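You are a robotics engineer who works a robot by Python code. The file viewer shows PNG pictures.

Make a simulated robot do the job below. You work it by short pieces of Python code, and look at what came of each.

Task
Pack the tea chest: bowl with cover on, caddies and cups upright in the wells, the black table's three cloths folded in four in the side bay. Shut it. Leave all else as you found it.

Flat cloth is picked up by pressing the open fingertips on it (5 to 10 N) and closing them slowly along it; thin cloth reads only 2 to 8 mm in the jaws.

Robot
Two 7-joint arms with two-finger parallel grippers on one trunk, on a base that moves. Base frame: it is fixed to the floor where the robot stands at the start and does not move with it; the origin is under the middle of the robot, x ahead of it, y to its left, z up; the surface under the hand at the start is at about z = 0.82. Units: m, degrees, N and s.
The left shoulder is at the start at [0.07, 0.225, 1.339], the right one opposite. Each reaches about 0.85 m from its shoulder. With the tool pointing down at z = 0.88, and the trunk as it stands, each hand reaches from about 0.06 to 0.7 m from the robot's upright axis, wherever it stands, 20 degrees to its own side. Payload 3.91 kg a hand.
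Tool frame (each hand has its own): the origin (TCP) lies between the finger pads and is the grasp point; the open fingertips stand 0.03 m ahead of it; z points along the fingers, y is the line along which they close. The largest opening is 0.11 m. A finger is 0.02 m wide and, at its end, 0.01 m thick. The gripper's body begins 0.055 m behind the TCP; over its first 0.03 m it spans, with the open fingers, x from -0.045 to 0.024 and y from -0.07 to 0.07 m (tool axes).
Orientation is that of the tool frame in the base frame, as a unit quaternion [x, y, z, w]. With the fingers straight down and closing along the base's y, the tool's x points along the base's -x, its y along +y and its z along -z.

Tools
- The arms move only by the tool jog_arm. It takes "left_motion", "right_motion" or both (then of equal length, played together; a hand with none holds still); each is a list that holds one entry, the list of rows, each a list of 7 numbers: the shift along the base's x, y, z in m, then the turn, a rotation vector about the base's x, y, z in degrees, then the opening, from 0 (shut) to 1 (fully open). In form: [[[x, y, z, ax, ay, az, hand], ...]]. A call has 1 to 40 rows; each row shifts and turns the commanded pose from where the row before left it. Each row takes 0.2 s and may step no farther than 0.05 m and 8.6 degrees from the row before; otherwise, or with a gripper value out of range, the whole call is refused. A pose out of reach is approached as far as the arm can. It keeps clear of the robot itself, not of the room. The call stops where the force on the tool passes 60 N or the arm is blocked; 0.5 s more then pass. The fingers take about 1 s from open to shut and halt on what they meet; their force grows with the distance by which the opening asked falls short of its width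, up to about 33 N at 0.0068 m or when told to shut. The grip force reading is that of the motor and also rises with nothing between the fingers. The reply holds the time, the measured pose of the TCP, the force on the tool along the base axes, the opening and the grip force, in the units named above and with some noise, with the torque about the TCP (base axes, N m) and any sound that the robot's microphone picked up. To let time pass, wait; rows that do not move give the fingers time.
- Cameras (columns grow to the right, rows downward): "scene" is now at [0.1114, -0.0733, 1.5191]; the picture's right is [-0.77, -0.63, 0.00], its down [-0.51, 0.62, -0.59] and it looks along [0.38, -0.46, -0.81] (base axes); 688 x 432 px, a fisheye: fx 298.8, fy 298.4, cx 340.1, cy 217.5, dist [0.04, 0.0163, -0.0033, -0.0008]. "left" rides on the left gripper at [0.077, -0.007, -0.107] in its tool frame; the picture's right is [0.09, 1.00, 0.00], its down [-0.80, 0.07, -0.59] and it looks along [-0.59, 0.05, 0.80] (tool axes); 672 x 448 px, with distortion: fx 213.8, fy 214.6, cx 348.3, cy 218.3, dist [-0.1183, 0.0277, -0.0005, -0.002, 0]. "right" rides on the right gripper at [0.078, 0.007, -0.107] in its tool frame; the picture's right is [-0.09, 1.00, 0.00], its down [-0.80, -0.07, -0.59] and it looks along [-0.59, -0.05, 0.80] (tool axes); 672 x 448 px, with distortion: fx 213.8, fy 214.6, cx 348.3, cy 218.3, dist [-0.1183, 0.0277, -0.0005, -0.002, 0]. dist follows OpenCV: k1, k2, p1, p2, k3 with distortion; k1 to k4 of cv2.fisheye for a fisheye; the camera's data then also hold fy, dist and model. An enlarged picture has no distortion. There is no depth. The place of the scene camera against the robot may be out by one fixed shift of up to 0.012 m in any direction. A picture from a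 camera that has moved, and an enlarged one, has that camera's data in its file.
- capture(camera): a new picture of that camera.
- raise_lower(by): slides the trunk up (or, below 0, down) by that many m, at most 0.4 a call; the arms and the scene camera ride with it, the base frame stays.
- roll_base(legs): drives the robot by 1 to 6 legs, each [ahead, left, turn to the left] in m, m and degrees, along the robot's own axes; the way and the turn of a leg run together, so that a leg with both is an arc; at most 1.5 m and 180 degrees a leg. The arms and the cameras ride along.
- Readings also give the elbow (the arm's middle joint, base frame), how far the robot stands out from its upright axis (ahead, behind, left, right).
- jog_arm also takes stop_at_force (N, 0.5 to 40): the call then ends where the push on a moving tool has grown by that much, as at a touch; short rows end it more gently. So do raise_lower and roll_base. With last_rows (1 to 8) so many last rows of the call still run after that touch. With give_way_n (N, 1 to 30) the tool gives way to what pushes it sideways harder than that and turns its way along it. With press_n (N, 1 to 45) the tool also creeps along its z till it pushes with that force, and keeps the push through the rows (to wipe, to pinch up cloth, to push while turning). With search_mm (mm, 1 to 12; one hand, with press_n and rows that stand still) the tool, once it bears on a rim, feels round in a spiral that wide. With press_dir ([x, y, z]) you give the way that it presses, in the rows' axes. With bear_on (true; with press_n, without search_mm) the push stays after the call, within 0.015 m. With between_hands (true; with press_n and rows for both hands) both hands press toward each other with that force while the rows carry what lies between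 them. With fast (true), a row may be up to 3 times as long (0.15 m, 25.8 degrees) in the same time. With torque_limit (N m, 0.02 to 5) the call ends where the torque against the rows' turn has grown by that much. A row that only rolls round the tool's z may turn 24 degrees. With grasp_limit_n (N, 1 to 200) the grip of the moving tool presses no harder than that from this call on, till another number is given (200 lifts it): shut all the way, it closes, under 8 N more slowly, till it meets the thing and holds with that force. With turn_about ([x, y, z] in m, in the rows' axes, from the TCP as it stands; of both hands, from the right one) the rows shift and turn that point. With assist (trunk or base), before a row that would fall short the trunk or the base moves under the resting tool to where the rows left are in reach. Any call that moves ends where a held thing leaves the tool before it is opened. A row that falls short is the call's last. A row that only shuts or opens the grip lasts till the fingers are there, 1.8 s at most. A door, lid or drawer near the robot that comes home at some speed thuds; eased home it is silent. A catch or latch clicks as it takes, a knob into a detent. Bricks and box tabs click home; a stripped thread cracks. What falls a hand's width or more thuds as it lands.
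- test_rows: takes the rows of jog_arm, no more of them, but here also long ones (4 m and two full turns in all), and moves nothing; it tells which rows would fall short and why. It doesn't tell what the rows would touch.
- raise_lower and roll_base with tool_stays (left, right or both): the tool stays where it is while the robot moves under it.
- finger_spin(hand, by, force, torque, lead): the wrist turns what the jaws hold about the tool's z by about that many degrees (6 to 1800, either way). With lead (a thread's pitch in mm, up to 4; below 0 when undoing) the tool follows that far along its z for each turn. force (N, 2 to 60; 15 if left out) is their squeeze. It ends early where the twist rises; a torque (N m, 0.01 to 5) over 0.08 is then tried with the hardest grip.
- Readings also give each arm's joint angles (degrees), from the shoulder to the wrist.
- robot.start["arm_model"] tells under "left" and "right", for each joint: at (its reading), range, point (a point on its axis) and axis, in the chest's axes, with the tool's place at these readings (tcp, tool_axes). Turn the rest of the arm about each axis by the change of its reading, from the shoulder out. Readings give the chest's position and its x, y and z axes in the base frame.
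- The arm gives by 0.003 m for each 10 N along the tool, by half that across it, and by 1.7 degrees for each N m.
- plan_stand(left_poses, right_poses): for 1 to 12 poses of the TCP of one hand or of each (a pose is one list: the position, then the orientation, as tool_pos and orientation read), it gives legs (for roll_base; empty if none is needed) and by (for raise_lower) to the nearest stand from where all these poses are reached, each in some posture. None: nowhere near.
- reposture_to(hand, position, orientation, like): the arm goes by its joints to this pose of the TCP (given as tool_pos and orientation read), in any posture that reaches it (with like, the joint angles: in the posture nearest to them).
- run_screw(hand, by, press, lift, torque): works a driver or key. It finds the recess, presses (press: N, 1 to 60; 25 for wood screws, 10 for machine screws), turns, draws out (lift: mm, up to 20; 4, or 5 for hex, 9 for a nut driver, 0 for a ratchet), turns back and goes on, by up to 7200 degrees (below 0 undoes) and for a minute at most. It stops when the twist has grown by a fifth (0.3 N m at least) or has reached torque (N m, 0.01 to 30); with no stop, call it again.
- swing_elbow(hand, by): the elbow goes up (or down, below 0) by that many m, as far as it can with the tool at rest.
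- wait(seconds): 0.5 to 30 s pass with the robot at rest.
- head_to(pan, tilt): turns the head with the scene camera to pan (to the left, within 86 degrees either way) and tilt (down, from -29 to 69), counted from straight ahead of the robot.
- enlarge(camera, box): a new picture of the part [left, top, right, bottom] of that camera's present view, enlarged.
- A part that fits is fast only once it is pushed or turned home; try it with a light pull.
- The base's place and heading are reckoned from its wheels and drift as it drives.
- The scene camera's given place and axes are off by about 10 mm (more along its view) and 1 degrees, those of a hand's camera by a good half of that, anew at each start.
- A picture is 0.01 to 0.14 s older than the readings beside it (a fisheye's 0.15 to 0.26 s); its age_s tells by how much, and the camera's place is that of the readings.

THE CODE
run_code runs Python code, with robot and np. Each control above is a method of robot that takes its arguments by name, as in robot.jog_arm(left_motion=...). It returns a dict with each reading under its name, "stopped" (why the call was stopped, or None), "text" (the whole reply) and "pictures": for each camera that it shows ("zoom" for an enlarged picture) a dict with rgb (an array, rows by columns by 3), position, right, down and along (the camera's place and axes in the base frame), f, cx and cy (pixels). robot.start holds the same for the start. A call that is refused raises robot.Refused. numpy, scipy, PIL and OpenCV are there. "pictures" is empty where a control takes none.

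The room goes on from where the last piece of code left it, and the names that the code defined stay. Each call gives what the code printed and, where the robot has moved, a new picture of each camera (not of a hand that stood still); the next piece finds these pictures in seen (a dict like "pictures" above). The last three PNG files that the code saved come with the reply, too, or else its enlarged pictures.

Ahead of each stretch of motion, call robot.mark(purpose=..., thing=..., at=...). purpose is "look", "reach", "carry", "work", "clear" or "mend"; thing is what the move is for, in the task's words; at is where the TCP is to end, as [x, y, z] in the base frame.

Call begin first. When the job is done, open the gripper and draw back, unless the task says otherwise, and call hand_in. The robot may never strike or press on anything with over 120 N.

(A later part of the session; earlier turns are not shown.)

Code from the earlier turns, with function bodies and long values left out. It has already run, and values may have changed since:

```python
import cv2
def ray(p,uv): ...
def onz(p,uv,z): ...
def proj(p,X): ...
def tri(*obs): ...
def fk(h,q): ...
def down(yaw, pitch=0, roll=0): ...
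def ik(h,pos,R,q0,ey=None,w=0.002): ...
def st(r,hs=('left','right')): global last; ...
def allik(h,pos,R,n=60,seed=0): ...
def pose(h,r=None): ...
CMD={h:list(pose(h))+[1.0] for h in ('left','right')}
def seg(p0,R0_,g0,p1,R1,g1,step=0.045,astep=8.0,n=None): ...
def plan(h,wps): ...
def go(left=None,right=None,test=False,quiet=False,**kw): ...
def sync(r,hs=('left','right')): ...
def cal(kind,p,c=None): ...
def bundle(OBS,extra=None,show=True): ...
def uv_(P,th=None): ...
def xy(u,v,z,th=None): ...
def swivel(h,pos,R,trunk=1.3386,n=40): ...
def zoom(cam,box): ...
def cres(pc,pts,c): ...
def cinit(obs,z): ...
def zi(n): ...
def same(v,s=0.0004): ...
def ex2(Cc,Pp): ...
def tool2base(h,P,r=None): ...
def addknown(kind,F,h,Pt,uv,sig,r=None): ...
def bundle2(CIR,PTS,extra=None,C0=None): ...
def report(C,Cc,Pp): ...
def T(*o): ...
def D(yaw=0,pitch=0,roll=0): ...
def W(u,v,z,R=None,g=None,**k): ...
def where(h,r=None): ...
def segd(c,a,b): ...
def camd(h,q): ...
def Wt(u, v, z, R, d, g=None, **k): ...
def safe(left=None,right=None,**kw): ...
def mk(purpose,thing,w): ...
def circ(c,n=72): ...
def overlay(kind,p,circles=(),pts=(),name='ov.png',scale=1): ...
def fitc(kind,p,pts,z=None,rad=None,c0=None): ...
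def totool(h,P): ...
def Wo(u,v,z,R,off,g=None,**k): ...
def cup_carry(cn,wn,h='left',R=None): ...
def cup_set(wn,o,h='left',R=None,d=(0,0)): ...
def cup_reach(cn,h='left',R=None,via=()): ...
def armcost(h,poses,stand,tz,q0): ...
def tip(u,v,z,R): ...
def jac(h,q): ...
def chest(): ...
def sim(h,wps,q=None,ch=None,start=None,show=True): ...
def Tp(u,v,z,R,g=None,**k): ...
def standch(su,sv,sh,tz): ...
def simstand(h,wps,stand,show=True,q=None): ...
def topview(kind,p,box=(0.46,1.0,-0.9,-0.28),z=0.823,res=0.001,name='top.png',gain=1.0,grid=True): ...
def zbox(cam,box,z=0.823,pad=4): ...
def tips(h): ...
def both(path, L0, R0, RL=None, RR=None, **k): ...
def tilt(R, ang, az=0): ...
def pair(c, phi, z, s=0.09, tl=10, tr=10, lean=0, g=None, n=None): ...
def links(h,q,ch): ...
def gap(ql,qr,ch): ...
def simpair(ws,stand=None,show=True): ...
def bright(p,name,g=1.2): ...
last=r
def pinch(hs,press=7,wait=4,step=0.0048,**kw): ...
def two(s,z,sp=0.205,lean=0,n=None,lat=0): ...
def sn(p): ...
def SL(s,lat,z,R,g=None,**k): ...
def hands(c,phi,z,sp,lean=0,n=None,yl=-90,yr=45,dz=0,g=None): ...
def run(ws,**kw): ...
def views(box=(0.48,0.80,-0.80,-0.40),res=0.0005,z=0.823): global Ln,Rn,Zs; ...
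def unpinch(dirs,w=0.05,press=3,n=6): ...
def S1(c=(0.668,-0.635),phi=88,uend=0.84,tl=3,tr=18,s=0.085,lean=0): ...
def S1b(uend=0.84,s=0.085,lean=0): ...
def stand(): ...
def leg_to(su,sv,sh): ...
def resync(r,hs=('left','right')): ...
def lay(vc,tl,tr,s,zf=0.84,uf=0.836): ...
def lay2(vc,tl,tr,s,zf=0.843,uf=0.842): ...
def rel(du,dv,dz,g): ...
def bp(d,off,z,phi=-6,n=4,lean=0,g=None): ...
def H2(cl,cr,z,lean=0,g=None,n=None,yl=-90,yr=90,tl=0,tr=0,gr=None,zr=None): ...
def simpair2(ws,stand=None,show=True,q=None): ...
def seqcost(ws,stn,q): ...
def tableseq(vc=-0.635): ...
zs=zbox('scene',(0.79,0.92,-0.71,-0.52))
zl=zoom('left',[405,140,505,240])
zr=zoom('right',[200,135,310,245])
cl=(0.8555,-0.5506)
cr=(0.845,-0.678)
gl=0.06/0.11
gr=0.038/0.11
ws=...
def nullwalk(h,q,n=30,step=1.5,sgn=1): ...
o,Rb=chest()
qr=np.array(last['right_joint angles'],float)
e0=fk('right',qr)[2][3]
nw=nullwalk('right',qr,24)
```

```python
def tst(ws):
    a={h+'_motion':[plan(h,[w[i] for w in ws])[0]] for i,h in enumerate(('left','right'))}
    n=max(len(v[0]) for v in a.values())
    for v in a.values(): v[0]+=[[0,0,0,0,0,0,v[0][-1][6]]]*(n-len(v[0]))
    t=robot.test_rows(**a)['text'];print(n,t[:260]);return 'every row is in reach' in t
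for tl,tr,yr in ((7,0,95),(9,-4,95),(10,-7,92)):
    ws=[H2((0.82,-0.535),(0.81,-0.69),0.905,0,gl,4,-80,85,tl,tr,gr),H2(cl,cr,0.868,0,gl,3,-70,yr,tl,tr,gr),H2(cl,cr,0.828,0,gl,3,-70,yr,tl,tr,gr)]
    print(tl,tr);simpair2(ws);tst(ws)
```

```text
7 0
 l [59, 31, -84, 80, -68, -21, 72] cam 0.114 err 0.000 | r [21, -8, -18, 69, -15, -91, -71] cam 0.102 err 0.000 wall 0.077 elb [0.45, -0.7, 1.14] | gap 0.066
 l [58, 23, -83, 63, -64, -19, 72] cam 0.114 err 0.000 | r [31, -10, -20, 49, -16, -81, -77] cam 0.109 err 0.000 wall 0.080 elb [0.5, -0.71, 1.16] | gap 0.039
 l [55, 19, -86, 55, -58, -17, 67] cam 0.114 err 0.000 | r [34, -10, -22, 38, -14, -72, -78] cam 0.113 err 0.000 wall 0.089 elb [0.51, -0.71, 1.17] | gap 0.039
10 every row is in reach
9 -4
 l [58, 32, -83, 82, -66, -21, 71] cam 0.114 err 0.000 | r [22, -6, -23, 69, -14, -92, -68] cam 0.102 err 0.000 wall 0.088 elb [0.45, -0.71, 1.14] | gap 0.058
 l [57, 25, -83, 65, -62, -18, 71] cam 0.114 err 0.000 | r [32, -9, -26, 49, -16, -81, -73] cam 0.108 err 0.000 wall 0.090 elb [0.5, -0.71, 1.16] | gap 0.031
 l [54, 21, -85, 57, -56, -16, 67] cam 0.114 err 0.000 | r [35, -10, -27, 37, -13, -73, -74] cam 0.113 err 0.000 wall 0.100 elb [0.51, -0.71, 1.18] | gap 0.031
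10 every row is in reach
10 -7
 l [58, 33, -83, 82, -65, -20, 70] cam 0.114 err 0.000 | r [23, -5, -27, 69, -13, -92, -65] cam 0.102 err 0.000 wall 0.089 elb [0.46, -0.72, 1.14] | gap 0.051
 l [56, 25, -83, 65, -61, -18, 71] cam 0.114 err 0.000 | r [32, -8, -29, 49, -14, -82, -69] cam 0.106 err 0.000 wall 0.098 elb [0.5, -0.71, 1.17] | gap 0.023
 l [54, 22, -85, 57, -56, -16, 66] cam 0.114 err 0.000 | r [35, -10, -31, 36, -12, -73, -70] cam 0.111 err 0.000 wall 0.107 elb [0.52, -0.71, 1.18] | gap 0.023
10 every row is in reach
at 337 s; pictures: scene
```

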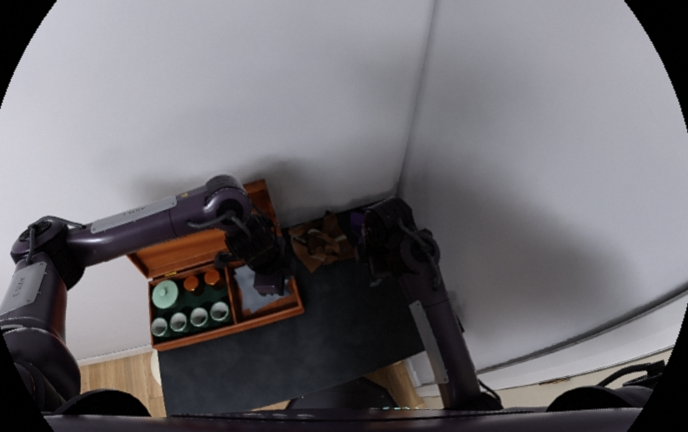

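```python
def H2(cl,cr,z,lean=0,g=None,n=None,yl=-90,yr=90,tl=0,tr=0,gr=None,zr=None):
    k={} if n is None else dict(n=n)
    return (Tp(*cl,z,tilt(tilt(D(yl),tl,yl),lean,0),g,**k),Tp(*cr,z if zr is None else zr,tilt(tilt(D(yr),tr,yr),lean,0),g if gr is None else gr,**k))
tl,tr=7,-3
ws=[H2((0.82,-0.535),(0.81,-0.69),0.905,0,gl,4,-80,85,tl,tr,gr),H2(cl,cr,0.866,0,gl,3,-70,95,tl,tr,gr)]
mk('reach','brown cloth',H2(cl,cr,0.824,0,gl,3,-70,95,tl,tr,gr)[1])
r=run(ws);print(tips('left'),tips('right'))
zl=zoom('left',[270,130,430,260]);zr=zoom('right',[270,130,430,260])
topview('left',zl,(0.79,0.92,-0.62,-0.49),0.824,0.0002,'a.png');topview('right',zr,(0.79,0.92,-0.74,-0.61),0.823,0.0002,'b.png');bright(zr,'c.png',1)
```

```text
t=339.4 stopped=None
 left pos [ 0.5636 -0.843   0.8958] F [-3.1 -1.2 -1.1] w 0.0602 gf 0.1 elbow [ 0.564 -0.536  1.252] q [ 56.  25. -83.  67. -63. -23.  73.]
 right pos [ 0.5031 -0.958   0.8951] F [ 0.5 -0.7  1.5] w 0.0370 gf 0.1 elbow [ 0.165 -0.852  1.16 ] q [ 30.  -8. -25.  51. -17. -81. -73.] | ["left joints allow a turn about the tool's z of: [190.0, -140.0]", "right joints allow a turn about the tool's z of: [20.0, -220.0]"]
[ 0.8551 -0.5502  0.866 ] [ 0.8448 -0.6782  0.8652]
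at 339 s; pictures: scene, right, left, a.png, b.png, c.png
```

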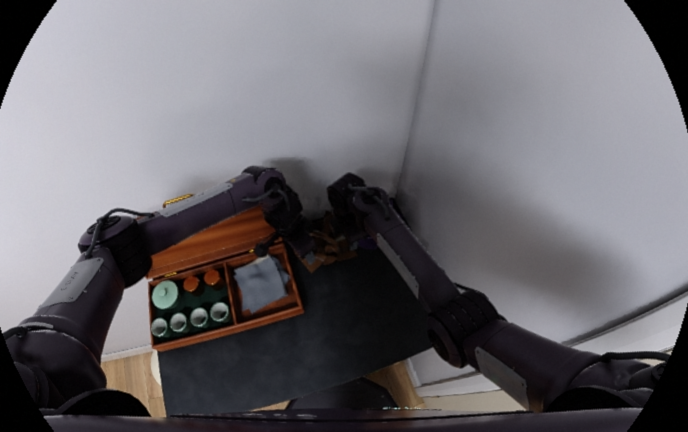

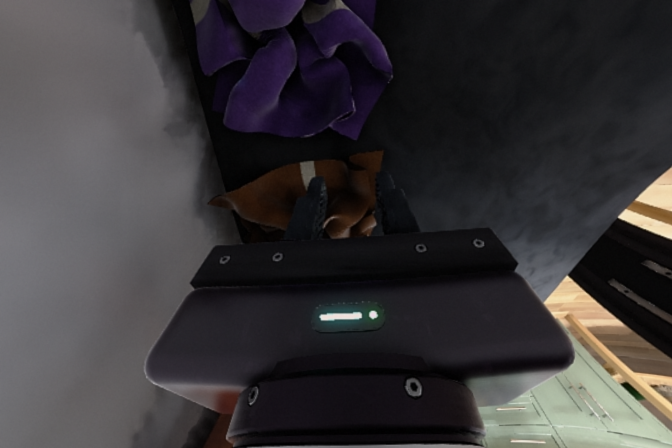

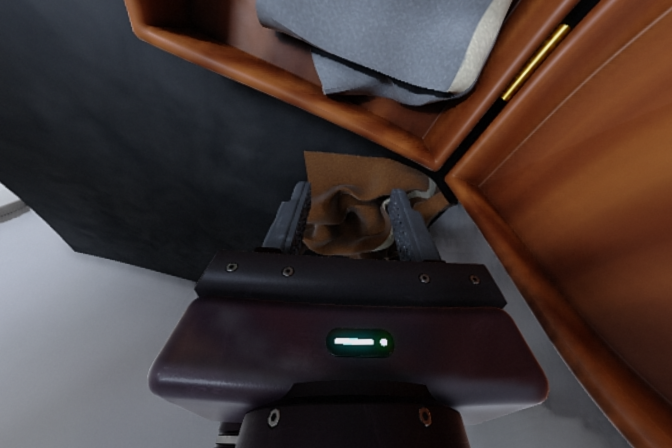

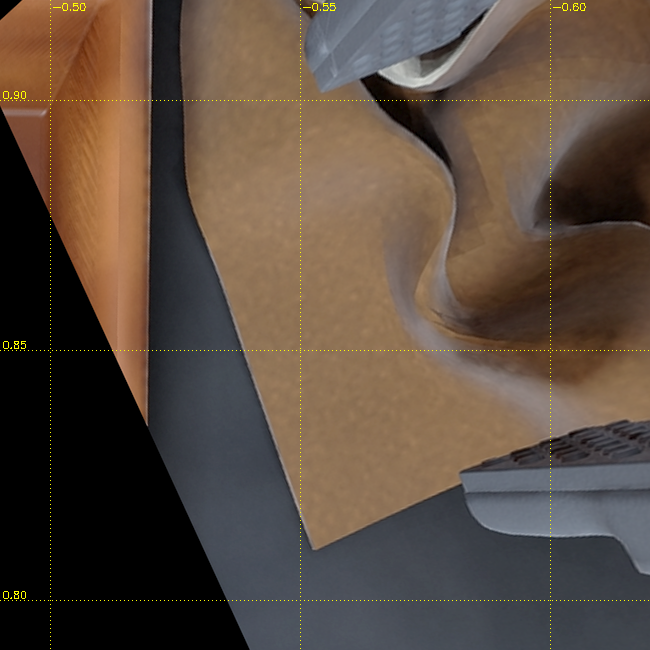

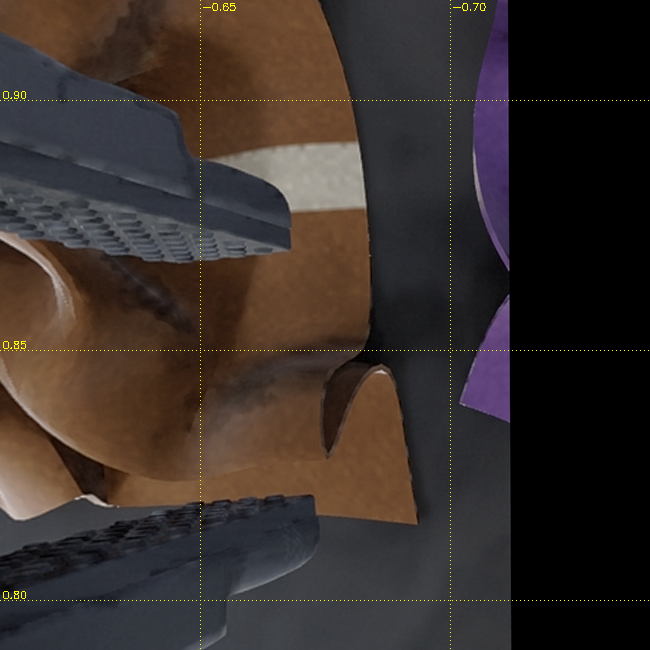

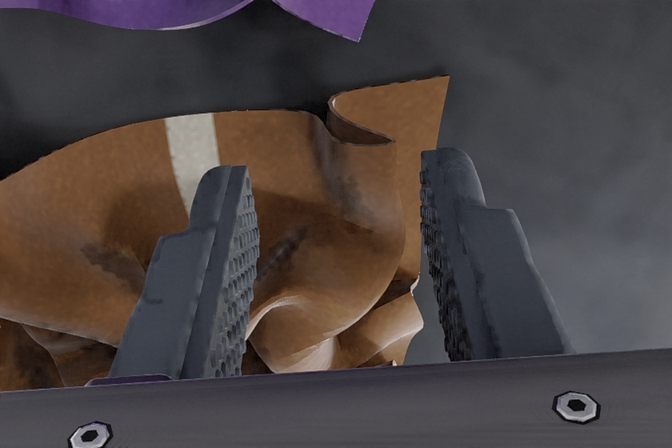

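```python
cr=(0.8452,-0.6762)
w=H2(cl,cr,0.826,0,gl,4,-70,95,tl,tr,gr)
r=run([w]);print(tips('left'),tips('right'))
mk('work','brown cloth',w[1])
r=pinch(('left','right'),press=7,wait=4,press_dir=[0,0,-1])
zl=zoom('left',[290,130,410,240]);zr=zoom('right',[290,130,410,240])
```

```text
t=340.6 stopped=None
 left pos [ 0.5639 -0.8441  0.8552] F [-0.6  0.6  1. ] w 0.0602 gf 0.1 elbow [ 0.55  -0.547  1.237] q [ 54.  21. -84.  59. -57. -21.  68.]
 right pos [ 0.5046 -0.9565  0.8552] F [0.3 0.4 1. ] w 0.0370 gf 0.1 elbow [ 0.179 -0.855  1.171] q [ 34. -10. -28.  39. -14. -73. -73.] | ["left joints allow a turn about the tool's z of: [190.0, -130.0]", "right joints allow a turn about the tool's z of: [10.0, -140.0]"]
[ 0.8558 -0.5511  0.8254] [ 0.8455 -0.6761  0.8252]
t=349.9 stopped=None
 left pos [ 0.5638 -0.8441  0.8525] F [-0.8  1.7  6.6] w 0.0030 gf 7.3 elbow [ 0.548 -0.548  1.235] q [ 53.  21. -84.  58. -56. -22.  67.]
 right pos [ 0.5057 -0.9568  0.8519] F [0.5 0.3 6.4] w 0.0080 gf 29.0 elbow [ 0.182 -0.856  1.174] q [ 34. -10. -28.  37. -14. -71. -73.] | ["left joints allow a turn about the tool's z of: [190.0, -130.0]", "right joints allow a turn about the tool's z of: [20.0, -130.0]"]
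left tips [ 0.8559 -0.5511  0.8227]
right tips [ 0.8468 -0.676   0.8219]
at 350 s; pictures: scene, right, left, 631_zoom.png, 632_zoom.png
```

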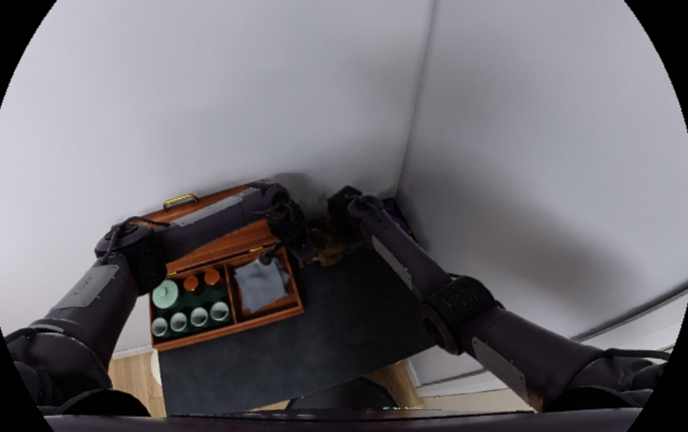

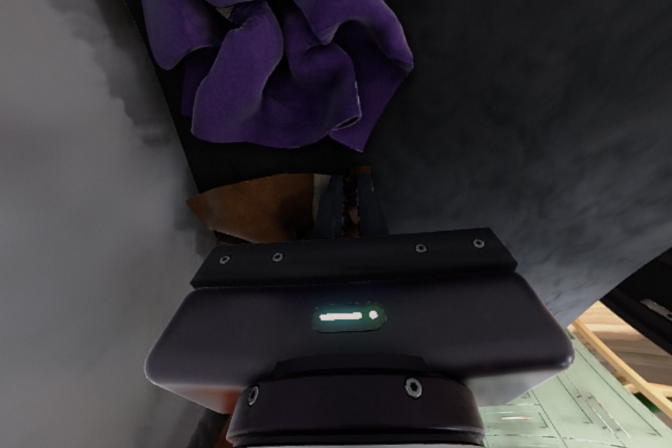

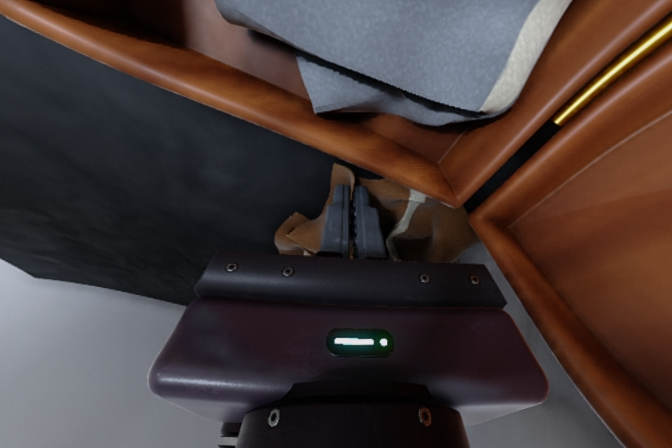

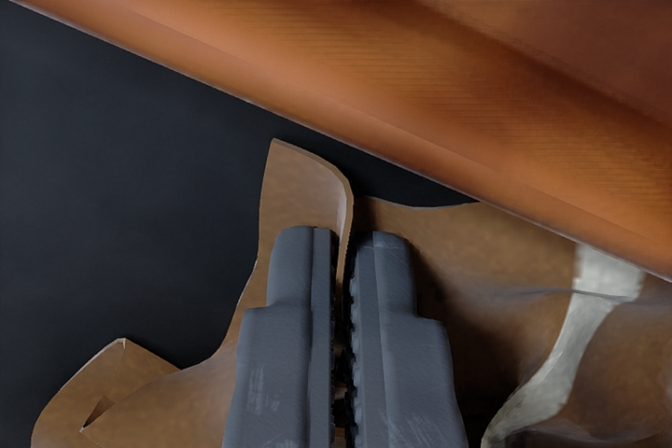

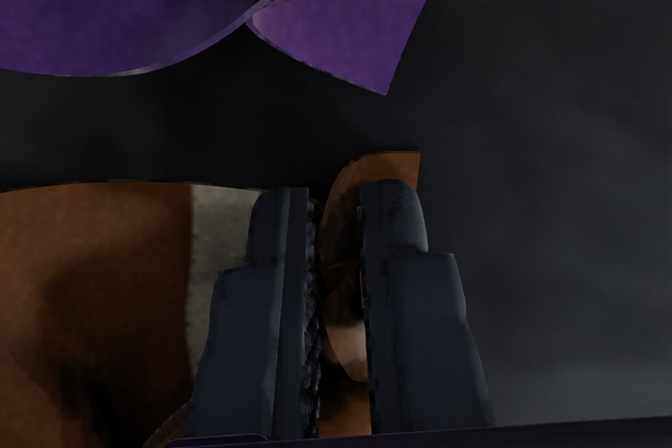

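```python
ws=[H2((0.845,-0.553),(0.835,-0.677),0.875,0,None,3,-72,94,6,-2),H2((0.80,-0.548),(0.795,-0.70),0.96,6,None,5,-82,92,3,0),H2((0.765,-0.532),(0.765,-0.738),1.035,13,None,5,-90,88,0,0)]
simpair2(ws)
mk('work','brown cloth',ws[-1][1])
if tst(ws):
    r=run(ws);print(tips('left'),tips('right'))
    zs=zbox('scene',(0.70,0.9,-0.80,-0.48),z=0.93);zl=zoom('left',[220,30,480,270]);zr=zoom('right',[220,30,480,270])
```

```text
l [57, 24, -82, 68, -65, -24, 73] cam 0.114 err 0.000 | r [28, -8, -23, 55, -19, -83, -72] cam 0.111 err 0.000 wall 0.095 elb [0.48, -0.71, 1.15] | gap 0.022
 l [62, 28, -81, 91, -80, -31, 85] cam 0.114 err 0.000 | r [14, -7, -14, 87, -25, -97, -73] cam 0.106 err 0.000 wall 0.067 elb [0.42, -0.7, 1.12] | gap 0.047
 l [85, 27, -100, 110, -83, -21, 103] cam 0.114 err 0.000 | r [7, -10, -5, 106, -26, -103, -78] cam 0.106 err 0.000 wall 0.029 elb [0.39, -0.67, 1.12] | gap 0.090
13 every row is in reach
t=353.7 stopped=None
 left pos [ 0.481  -0.7908  1.0624] F [-1.1  0.  -0.3] w 0.0030 gf 7.3 elbow [ 0.603 -0.552  1.389] q [  88.   28. -104.  112.  -80.  -20.  105.]
 right pos [ 0.3974 -0.9804  1.0616] F [ 1.  -0.2  1.6] w 0.0075 gf 27.1 elbow [ 0.083 -0.776  1.114] q [   7.   -9.   -7.  107.  -22. -104.  -80.] | ["left joints allow a turn about the tool's z of: [290.0, -70.0]", "right joints allow a turn about the tool's z of: [60.0, 0.0]"]
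[ 0.764  -0.5321  1.0332] [ 0.7633 -0.7391  1.0323]
at 354 s; pictures: scene, right, left, 638_zoom.png, 639_zoom.png, 640_zoom.png
```

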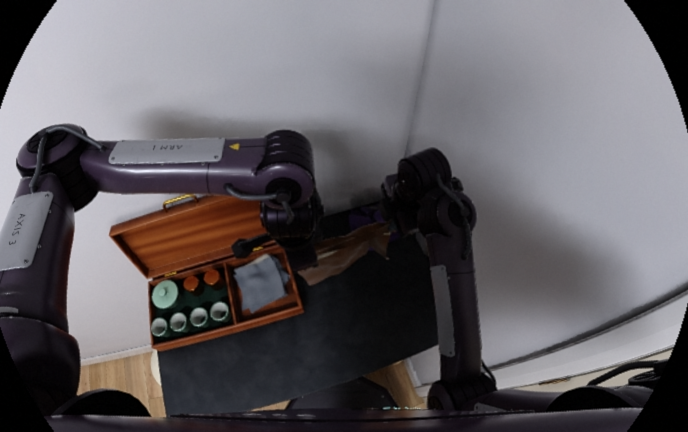

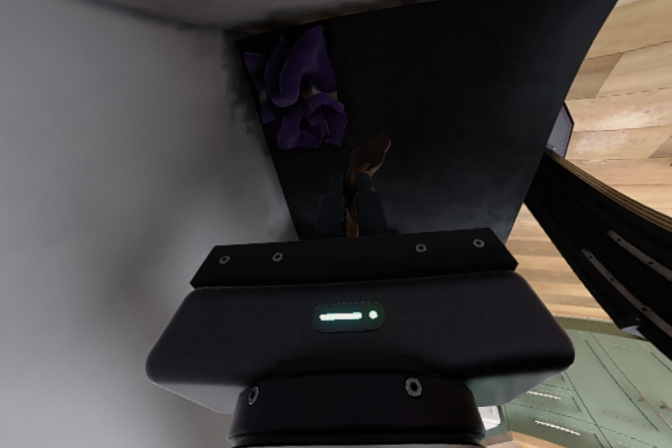

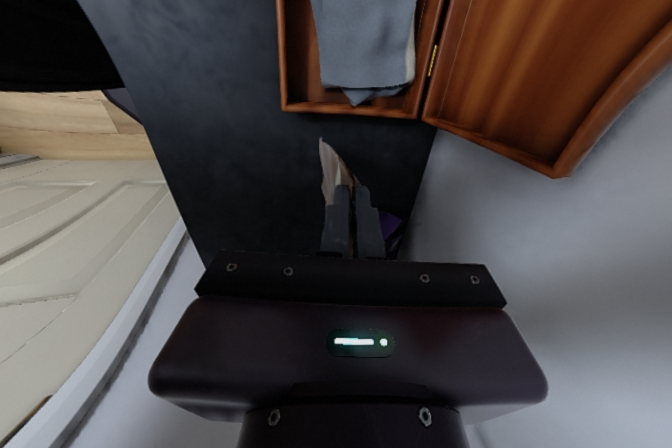

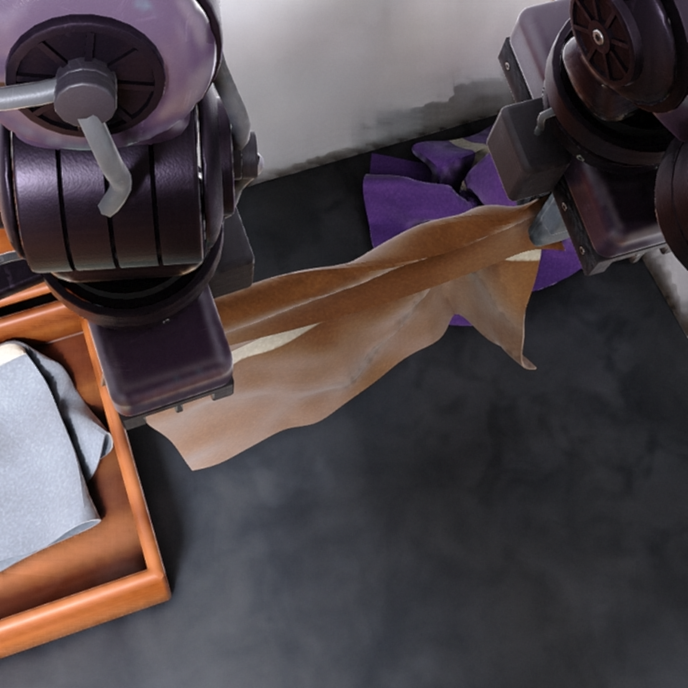

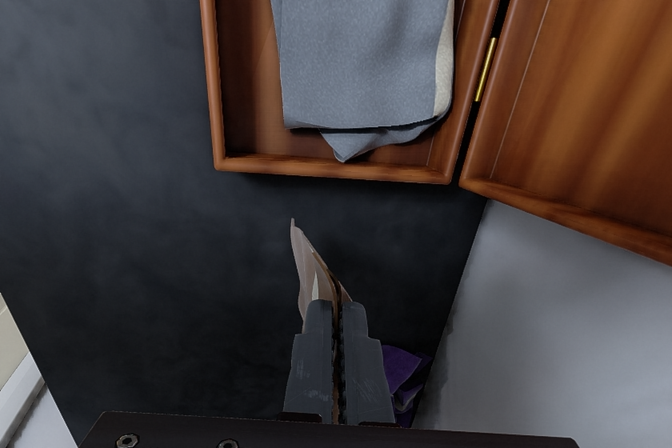

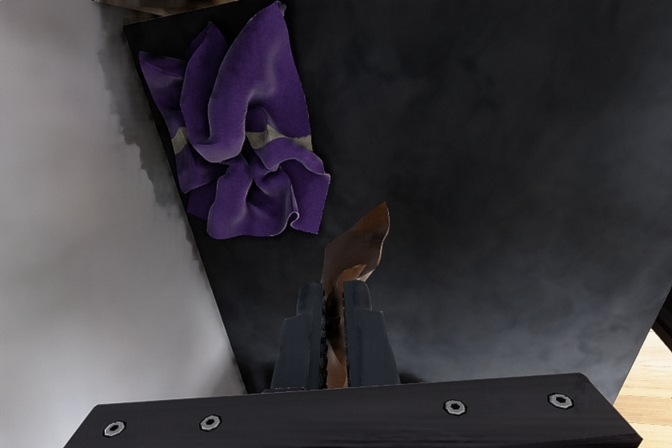

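```python
ps,pl,pr=cal('scene',zs),cal('left',zl),cal('right',zr)
print('BL',T((ps,(192,470)),(pl,(293,218))))
print('BR',T((ps,(535,368)),(pr,(386,202))))
z2=zoom('scene',[290,205,410,300]);bright(z2,'a.png',1.2)
```

```text
BL (array([ 0.768 , -0.5382,  0.8582]), [0.0011, 0.0011])
BR (array([ 0.7494, -0.746 ,  0.8913]), [0.005, 0.005])
at 356 s; pictures: a.png
```

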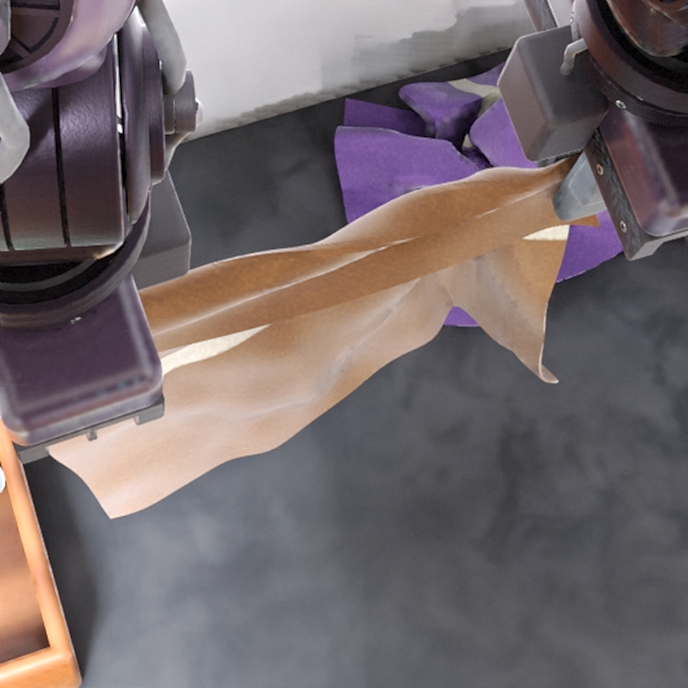

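```python
vL,vR=-0.531,-0.745
def LW(ul,zl,ur,zr,lean,n): return H2((ul,vL),(ur,vR),zl,lean,None,n,-90,88,0,-2,None,zr)
ws=[LW(0.805,1.008,0.797,0.976,12,3),LW(0.74,0.98,0.742,0.948,10,3),LW(0.68,0.928,0.69,0.90,7,4),LW(0.63,0.87,0.652,0.853,3,4),LW(0.598,0.832,0.631,0.831,0,3)]
simpair2(ws)
mk('work','brown cloth',ws[-1][1])
if tst(ws):
    r=run(ws);print(tips('left'),tips('right'))
    views((0.5,0.85,-0.82,-0.47))
```

```text
l [86, 28, -105, 102, -75, -19, 94] cam 0.114 err 0.000 | r [12, -4, -11, 93, -21, -93, -76] cam 0.107 err 0.000 wall 0.027 elb [0.4, -0.71, 1.12] | gap 0.093
 l [81, 26, -107, 108, -75, -23, 102] cam 0.114 err 0.000 | r [2, -1, -11, 100, -22, -93, -76] cam 0.109 err 0.000 wall 0.027 elb [0.35, -0.71, 1.11] | gap 0.093
 l [74, 22, -111, 107, -71, -29, 105] cam 0.114 err 0.000 | r [-6, 3, -11, 101, -22, -88, -74] cam 0.109 err 0.000 wall 0.027 elb [0.31, -0.71, 1.11] | gap 0.092
 l [66, 18, -115, 102, -63, -31, 102] cam 0.114 err 0.000 | r [-9, 6, -12, 98, -22, -84, -73] cam 0.110 err 0.000 wall 0.027 elb [0.29, -0.72, 1.11] | gap 0.092
 l [61, 16, -117, 97, -58, -32, 99] cam 0.114 err 0.000 | r [-10, 7, -13, 96, -21, -84, -73] cam 0.111 err 0.000 wall 0.027 elb [0.28, -0.72, 1.11] | gap 0.093
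17 every row is in reach
t=360.2 stopped=None
 left pos [ 0.3341 -0.7262  0.8597] F [-0.6 -2.   2. ] w 0.0030 gf 7.7 elbow [ 0.548 -0.589  1.268] q [  64.   14. -121.   98.  -55.  -30.  102.]
 right pos [ 0.2778 -0.9351  0.8585] F [1.8 1.1 1.2] w 0.0075 gf 27.7 elbow [-0.037 -0.774  1.109] q [-10.   7. -13.  95. -22. -83. -72.] | ["left joints allow a turn about the tool's z of: [290.0, -270.0]", "right joints allow a turn about the tool's z of: [180.0, -230.0]"]
[ 0.597  -0.5318  0.8297] [ 0.6288 -0.7465  0.8285]
at 360 s; pictures: scene, right, left, a.png, b.png, c.png
```

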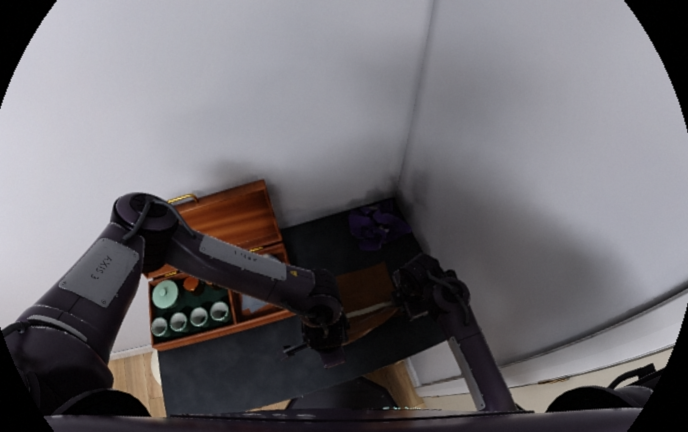

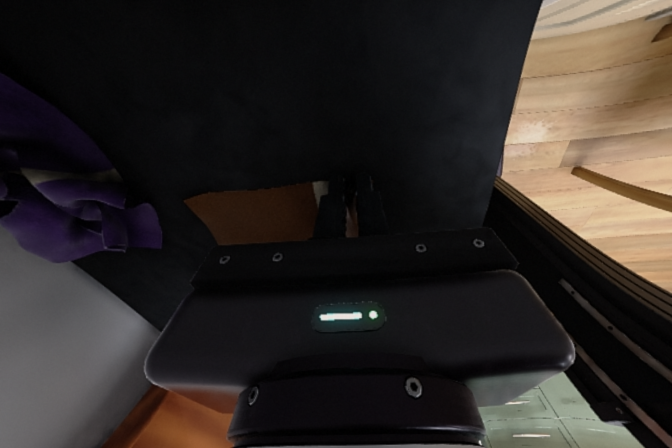

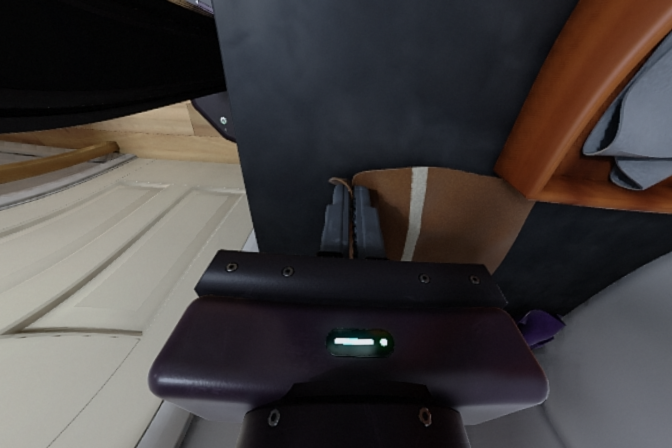

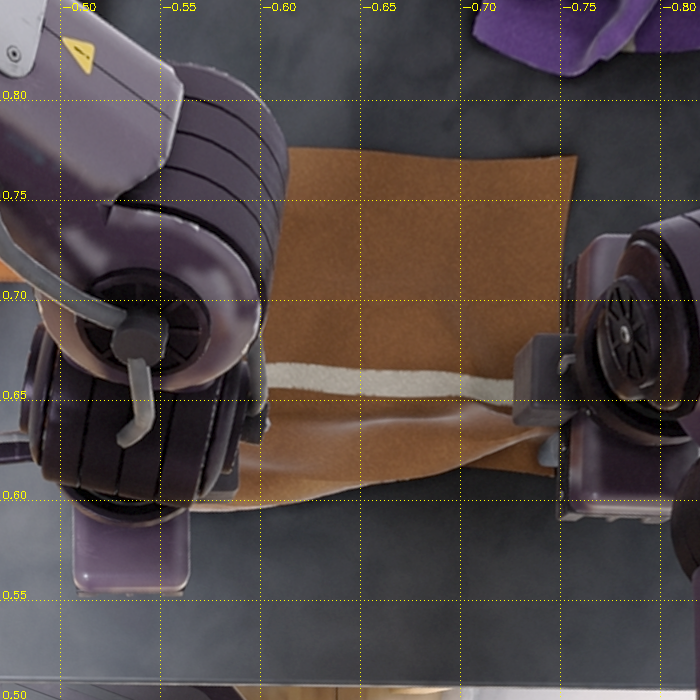

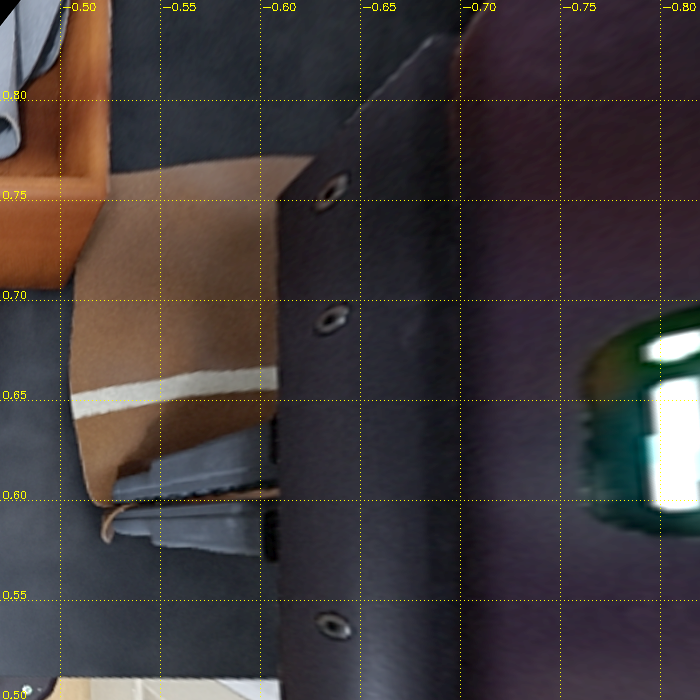

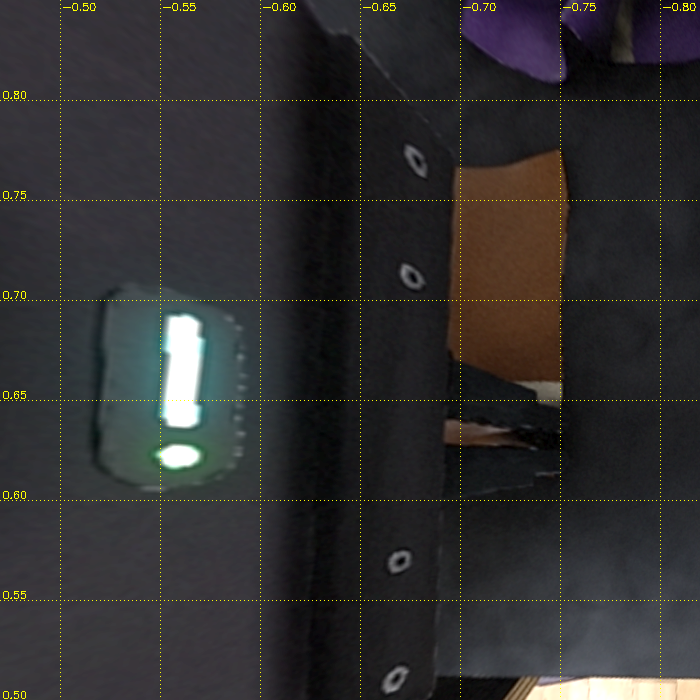

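```python
zl=zoom('left',[305,150,395,230]);zr=zoom('right',[305,150,395,230]);bright(zl,'a.png',1.0);bright(zr,'b.png',1.5)
z2=zbox('scene',(0.56,0.68,-0.78,-0.58));bright(z2,'c.png',1.1)
```

```text
at 360 s; pictures: a.png, b.png, c.png
```

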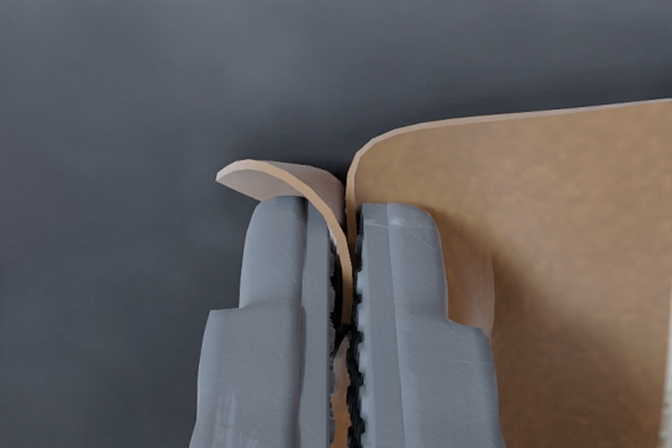

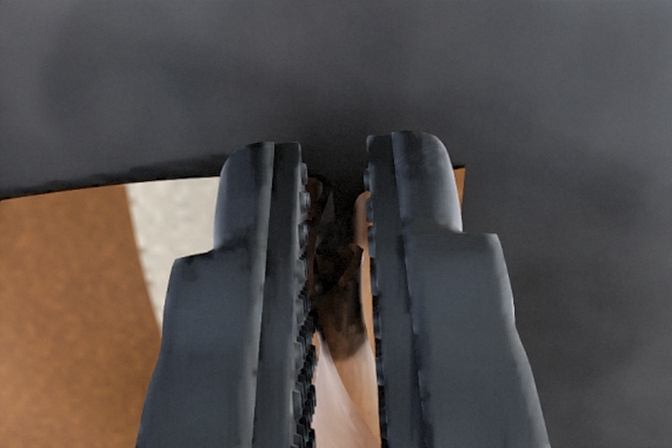

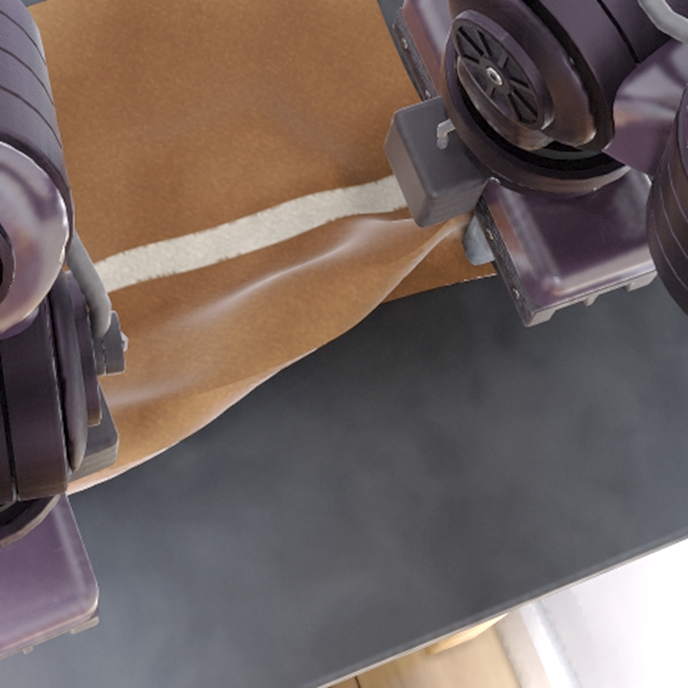

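```python
def unpinch2(spec,press=5,n=10,wait=4):
    # spec: hand -> (azimuth the hand shifts to, final gap)
    a={}
    for h,(az,w) in spec.items():
        w0=last[h+'_width'];d=xy(np.cos(np.radians(az)),np.sin(np.radians(az)),0)*(w-w0)/2
        ws=np.linspace(w0,w,n+1)[1:]
        a[h+'_motion']=[[[0,0,0,0,0,0,0]]*wait+[[d[0]/n,d[1]/n,0,0,0,0,float(x/0.11)] for x in ws]+[[0,0,0,0,0,0,w/0.11]]]
    r=robot.jog_arm(**a,press_n=press,press_dir=[0,0,-1]);st(r,tuple(spec));sync(r,tuple(spec))
    for h in spec: CMD[h][2]=spec[h][1]/0.11;print(h,tips(h))
    return r
w=H2((0.598,-0.531),(0.631,-0.744),0.826,0,None,2,-90,88,0,-9,None,0.8265)
r=run([w])
r=unpinch2({'left':(180,0.068),'right':(180,0.102)})
views((0.5,0.85,-0.82,-0.47))
```

```text
t=361.6 stopped=None
 left pos [ 0.3343 -0.7259  0.8547] F [-0.7 -0.9  3.7] w 0.0030 gf 7.6 elbow [ 0.547 -0.589  1.266] q [  64.   14. -122.   97.  -54.  -30.  101.]
 right pos [ 0.2808 -0.9302  0.8536] F [-0.2 -0.2  3.4] w 0.0075 gf 28.2 elbow [-0.047 -0.813  1.113] q [ -6.  14. -26.  94. -16. -84. -65.] | ["left joints allow a turn about the tool's z of: [290.0, -270.0]", "right joints allow a turn about the tool's z of: [190.0, -230.0]"]
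t=365.1 stopped=None
 left pos [ 0.3044 -0.713   0.854 ] F [-1.   0.8 -0.3] w 0.0680 gf 0.1 elbow [ 0.537 -0.592  1.253] q [  61.   12. -122.   98.  -55.  -33.  104.]
 right pos [ 0.2372 -0.911   0.8531] F [2.  0.  1.4] w 0.1017 gf 0.0 elbow [-0.092 -0.808  1.125] q [-14.  20. -26. 102. -15. -82. -62.] | ["left joints allow a turn about the tool's z of: [290.0, -270.0]", "right joints allow a turn about the tool's z of: [200.0, -230.0]"]
left [ 0.5642 -0.5315  0.824 ]
right [ 0.5818 -0.7445  0.8235]
at 365 s; pictures: scene, right, left, a.png, b.png, c.png
```

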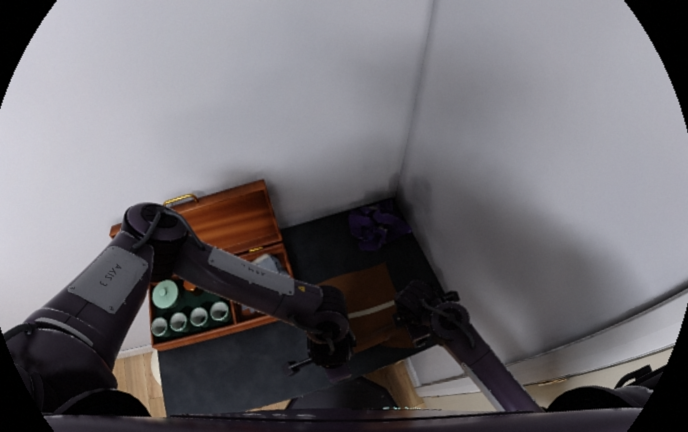

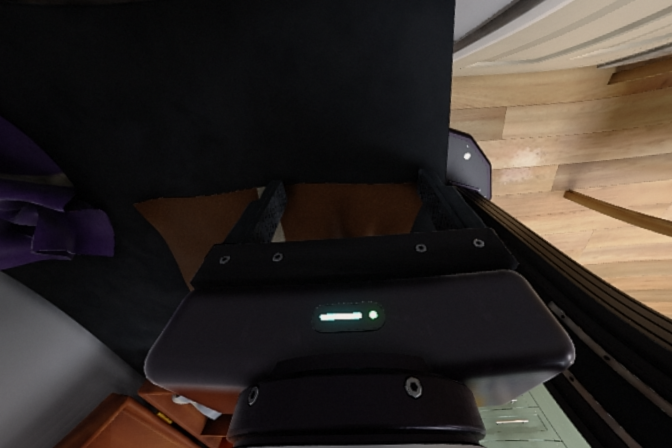

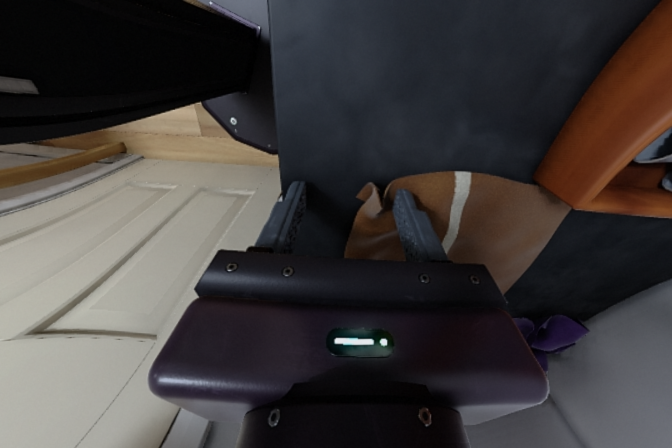

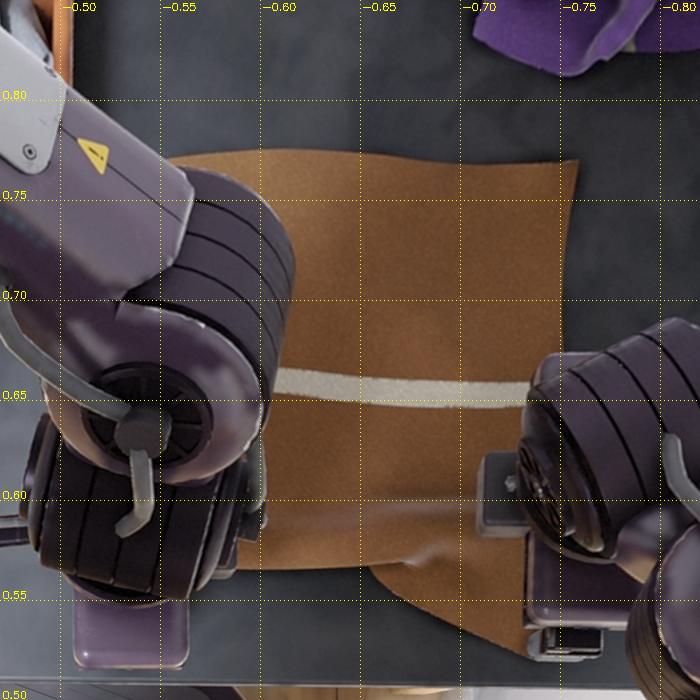

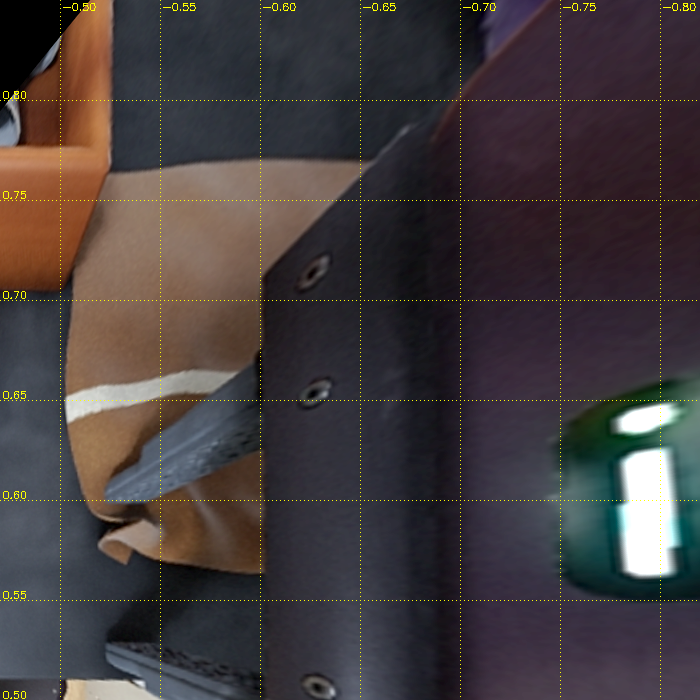

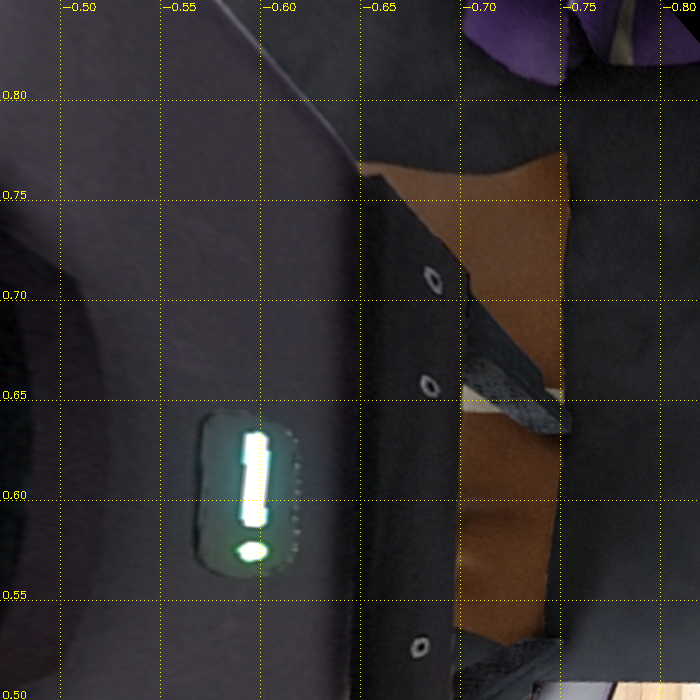

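```python
zl=zoom('left',[320,150,440,250]);bright(zl,'a.png',1.0)
z2=zbox('scene',(0.51,0.64,-0.76,-0.56));bright(z2,'b.png',1.1)
topview('left',zl,(0.53,0.63,-0.6,-0.5),0.824,0.00015,'c.png')
```

```text
at 365 s; pictures: a.png, b.png, c.png
```

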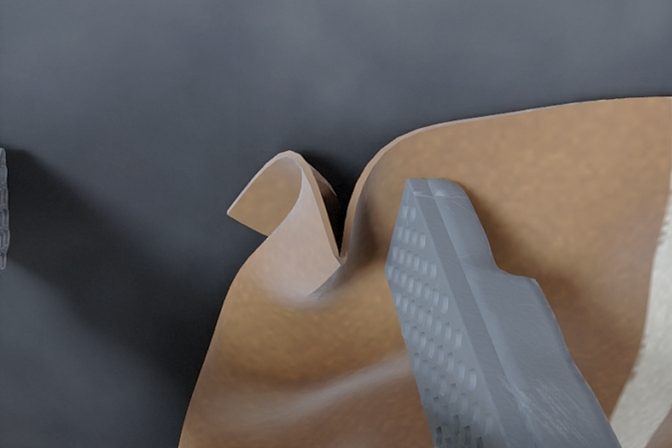

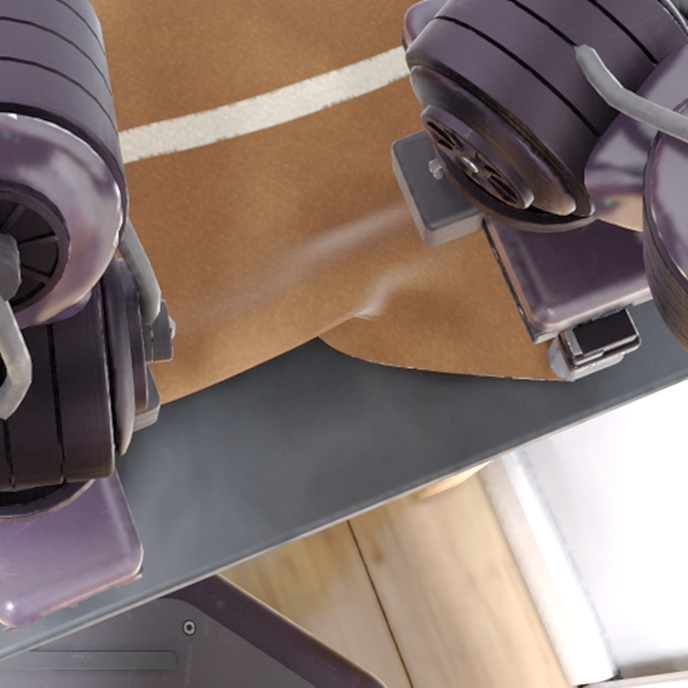

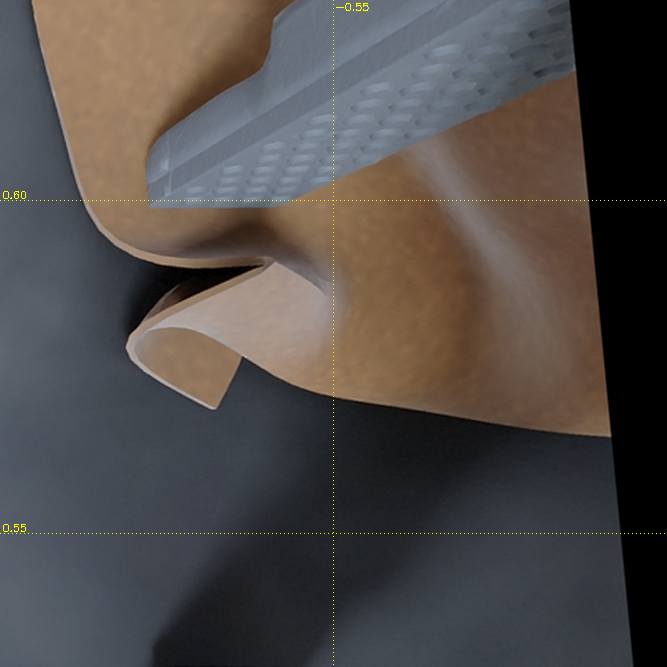

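```python
RLv=D(-90)
wl=[Tp(0.566,-0.531,0.853,RLv,0.064/0.11,n=2),Tp(0.591,-0.529,0.853,RLv,0.018/0.11,n=3),Tp(0.591,-0.529,0.826,RLv,0.018/0.11,n=3)]
mk('mend','brown cloth',wl[-1])
r=safe(left=wl);print(tips('left'))
zl=zoom('left',[305,150,405,240])
```

```text
t=367.4 stopped=None
 left pos [ 0.3293 -0.7211  0.8563] F [-1.9  1.2  2.1] w 0.0177 gf 0.1 elbow [ 0.546 -0.587  1.262] q [  63.   14. -121.   98.  -55.  -31.  101.] | ["left joints allow a turn about the tool's z of: [290.0, -270.0]"]
[ 0.5906 -0.5288  0.8263]
at 367 s; pictures: scene, left, 668_zoom.png
```

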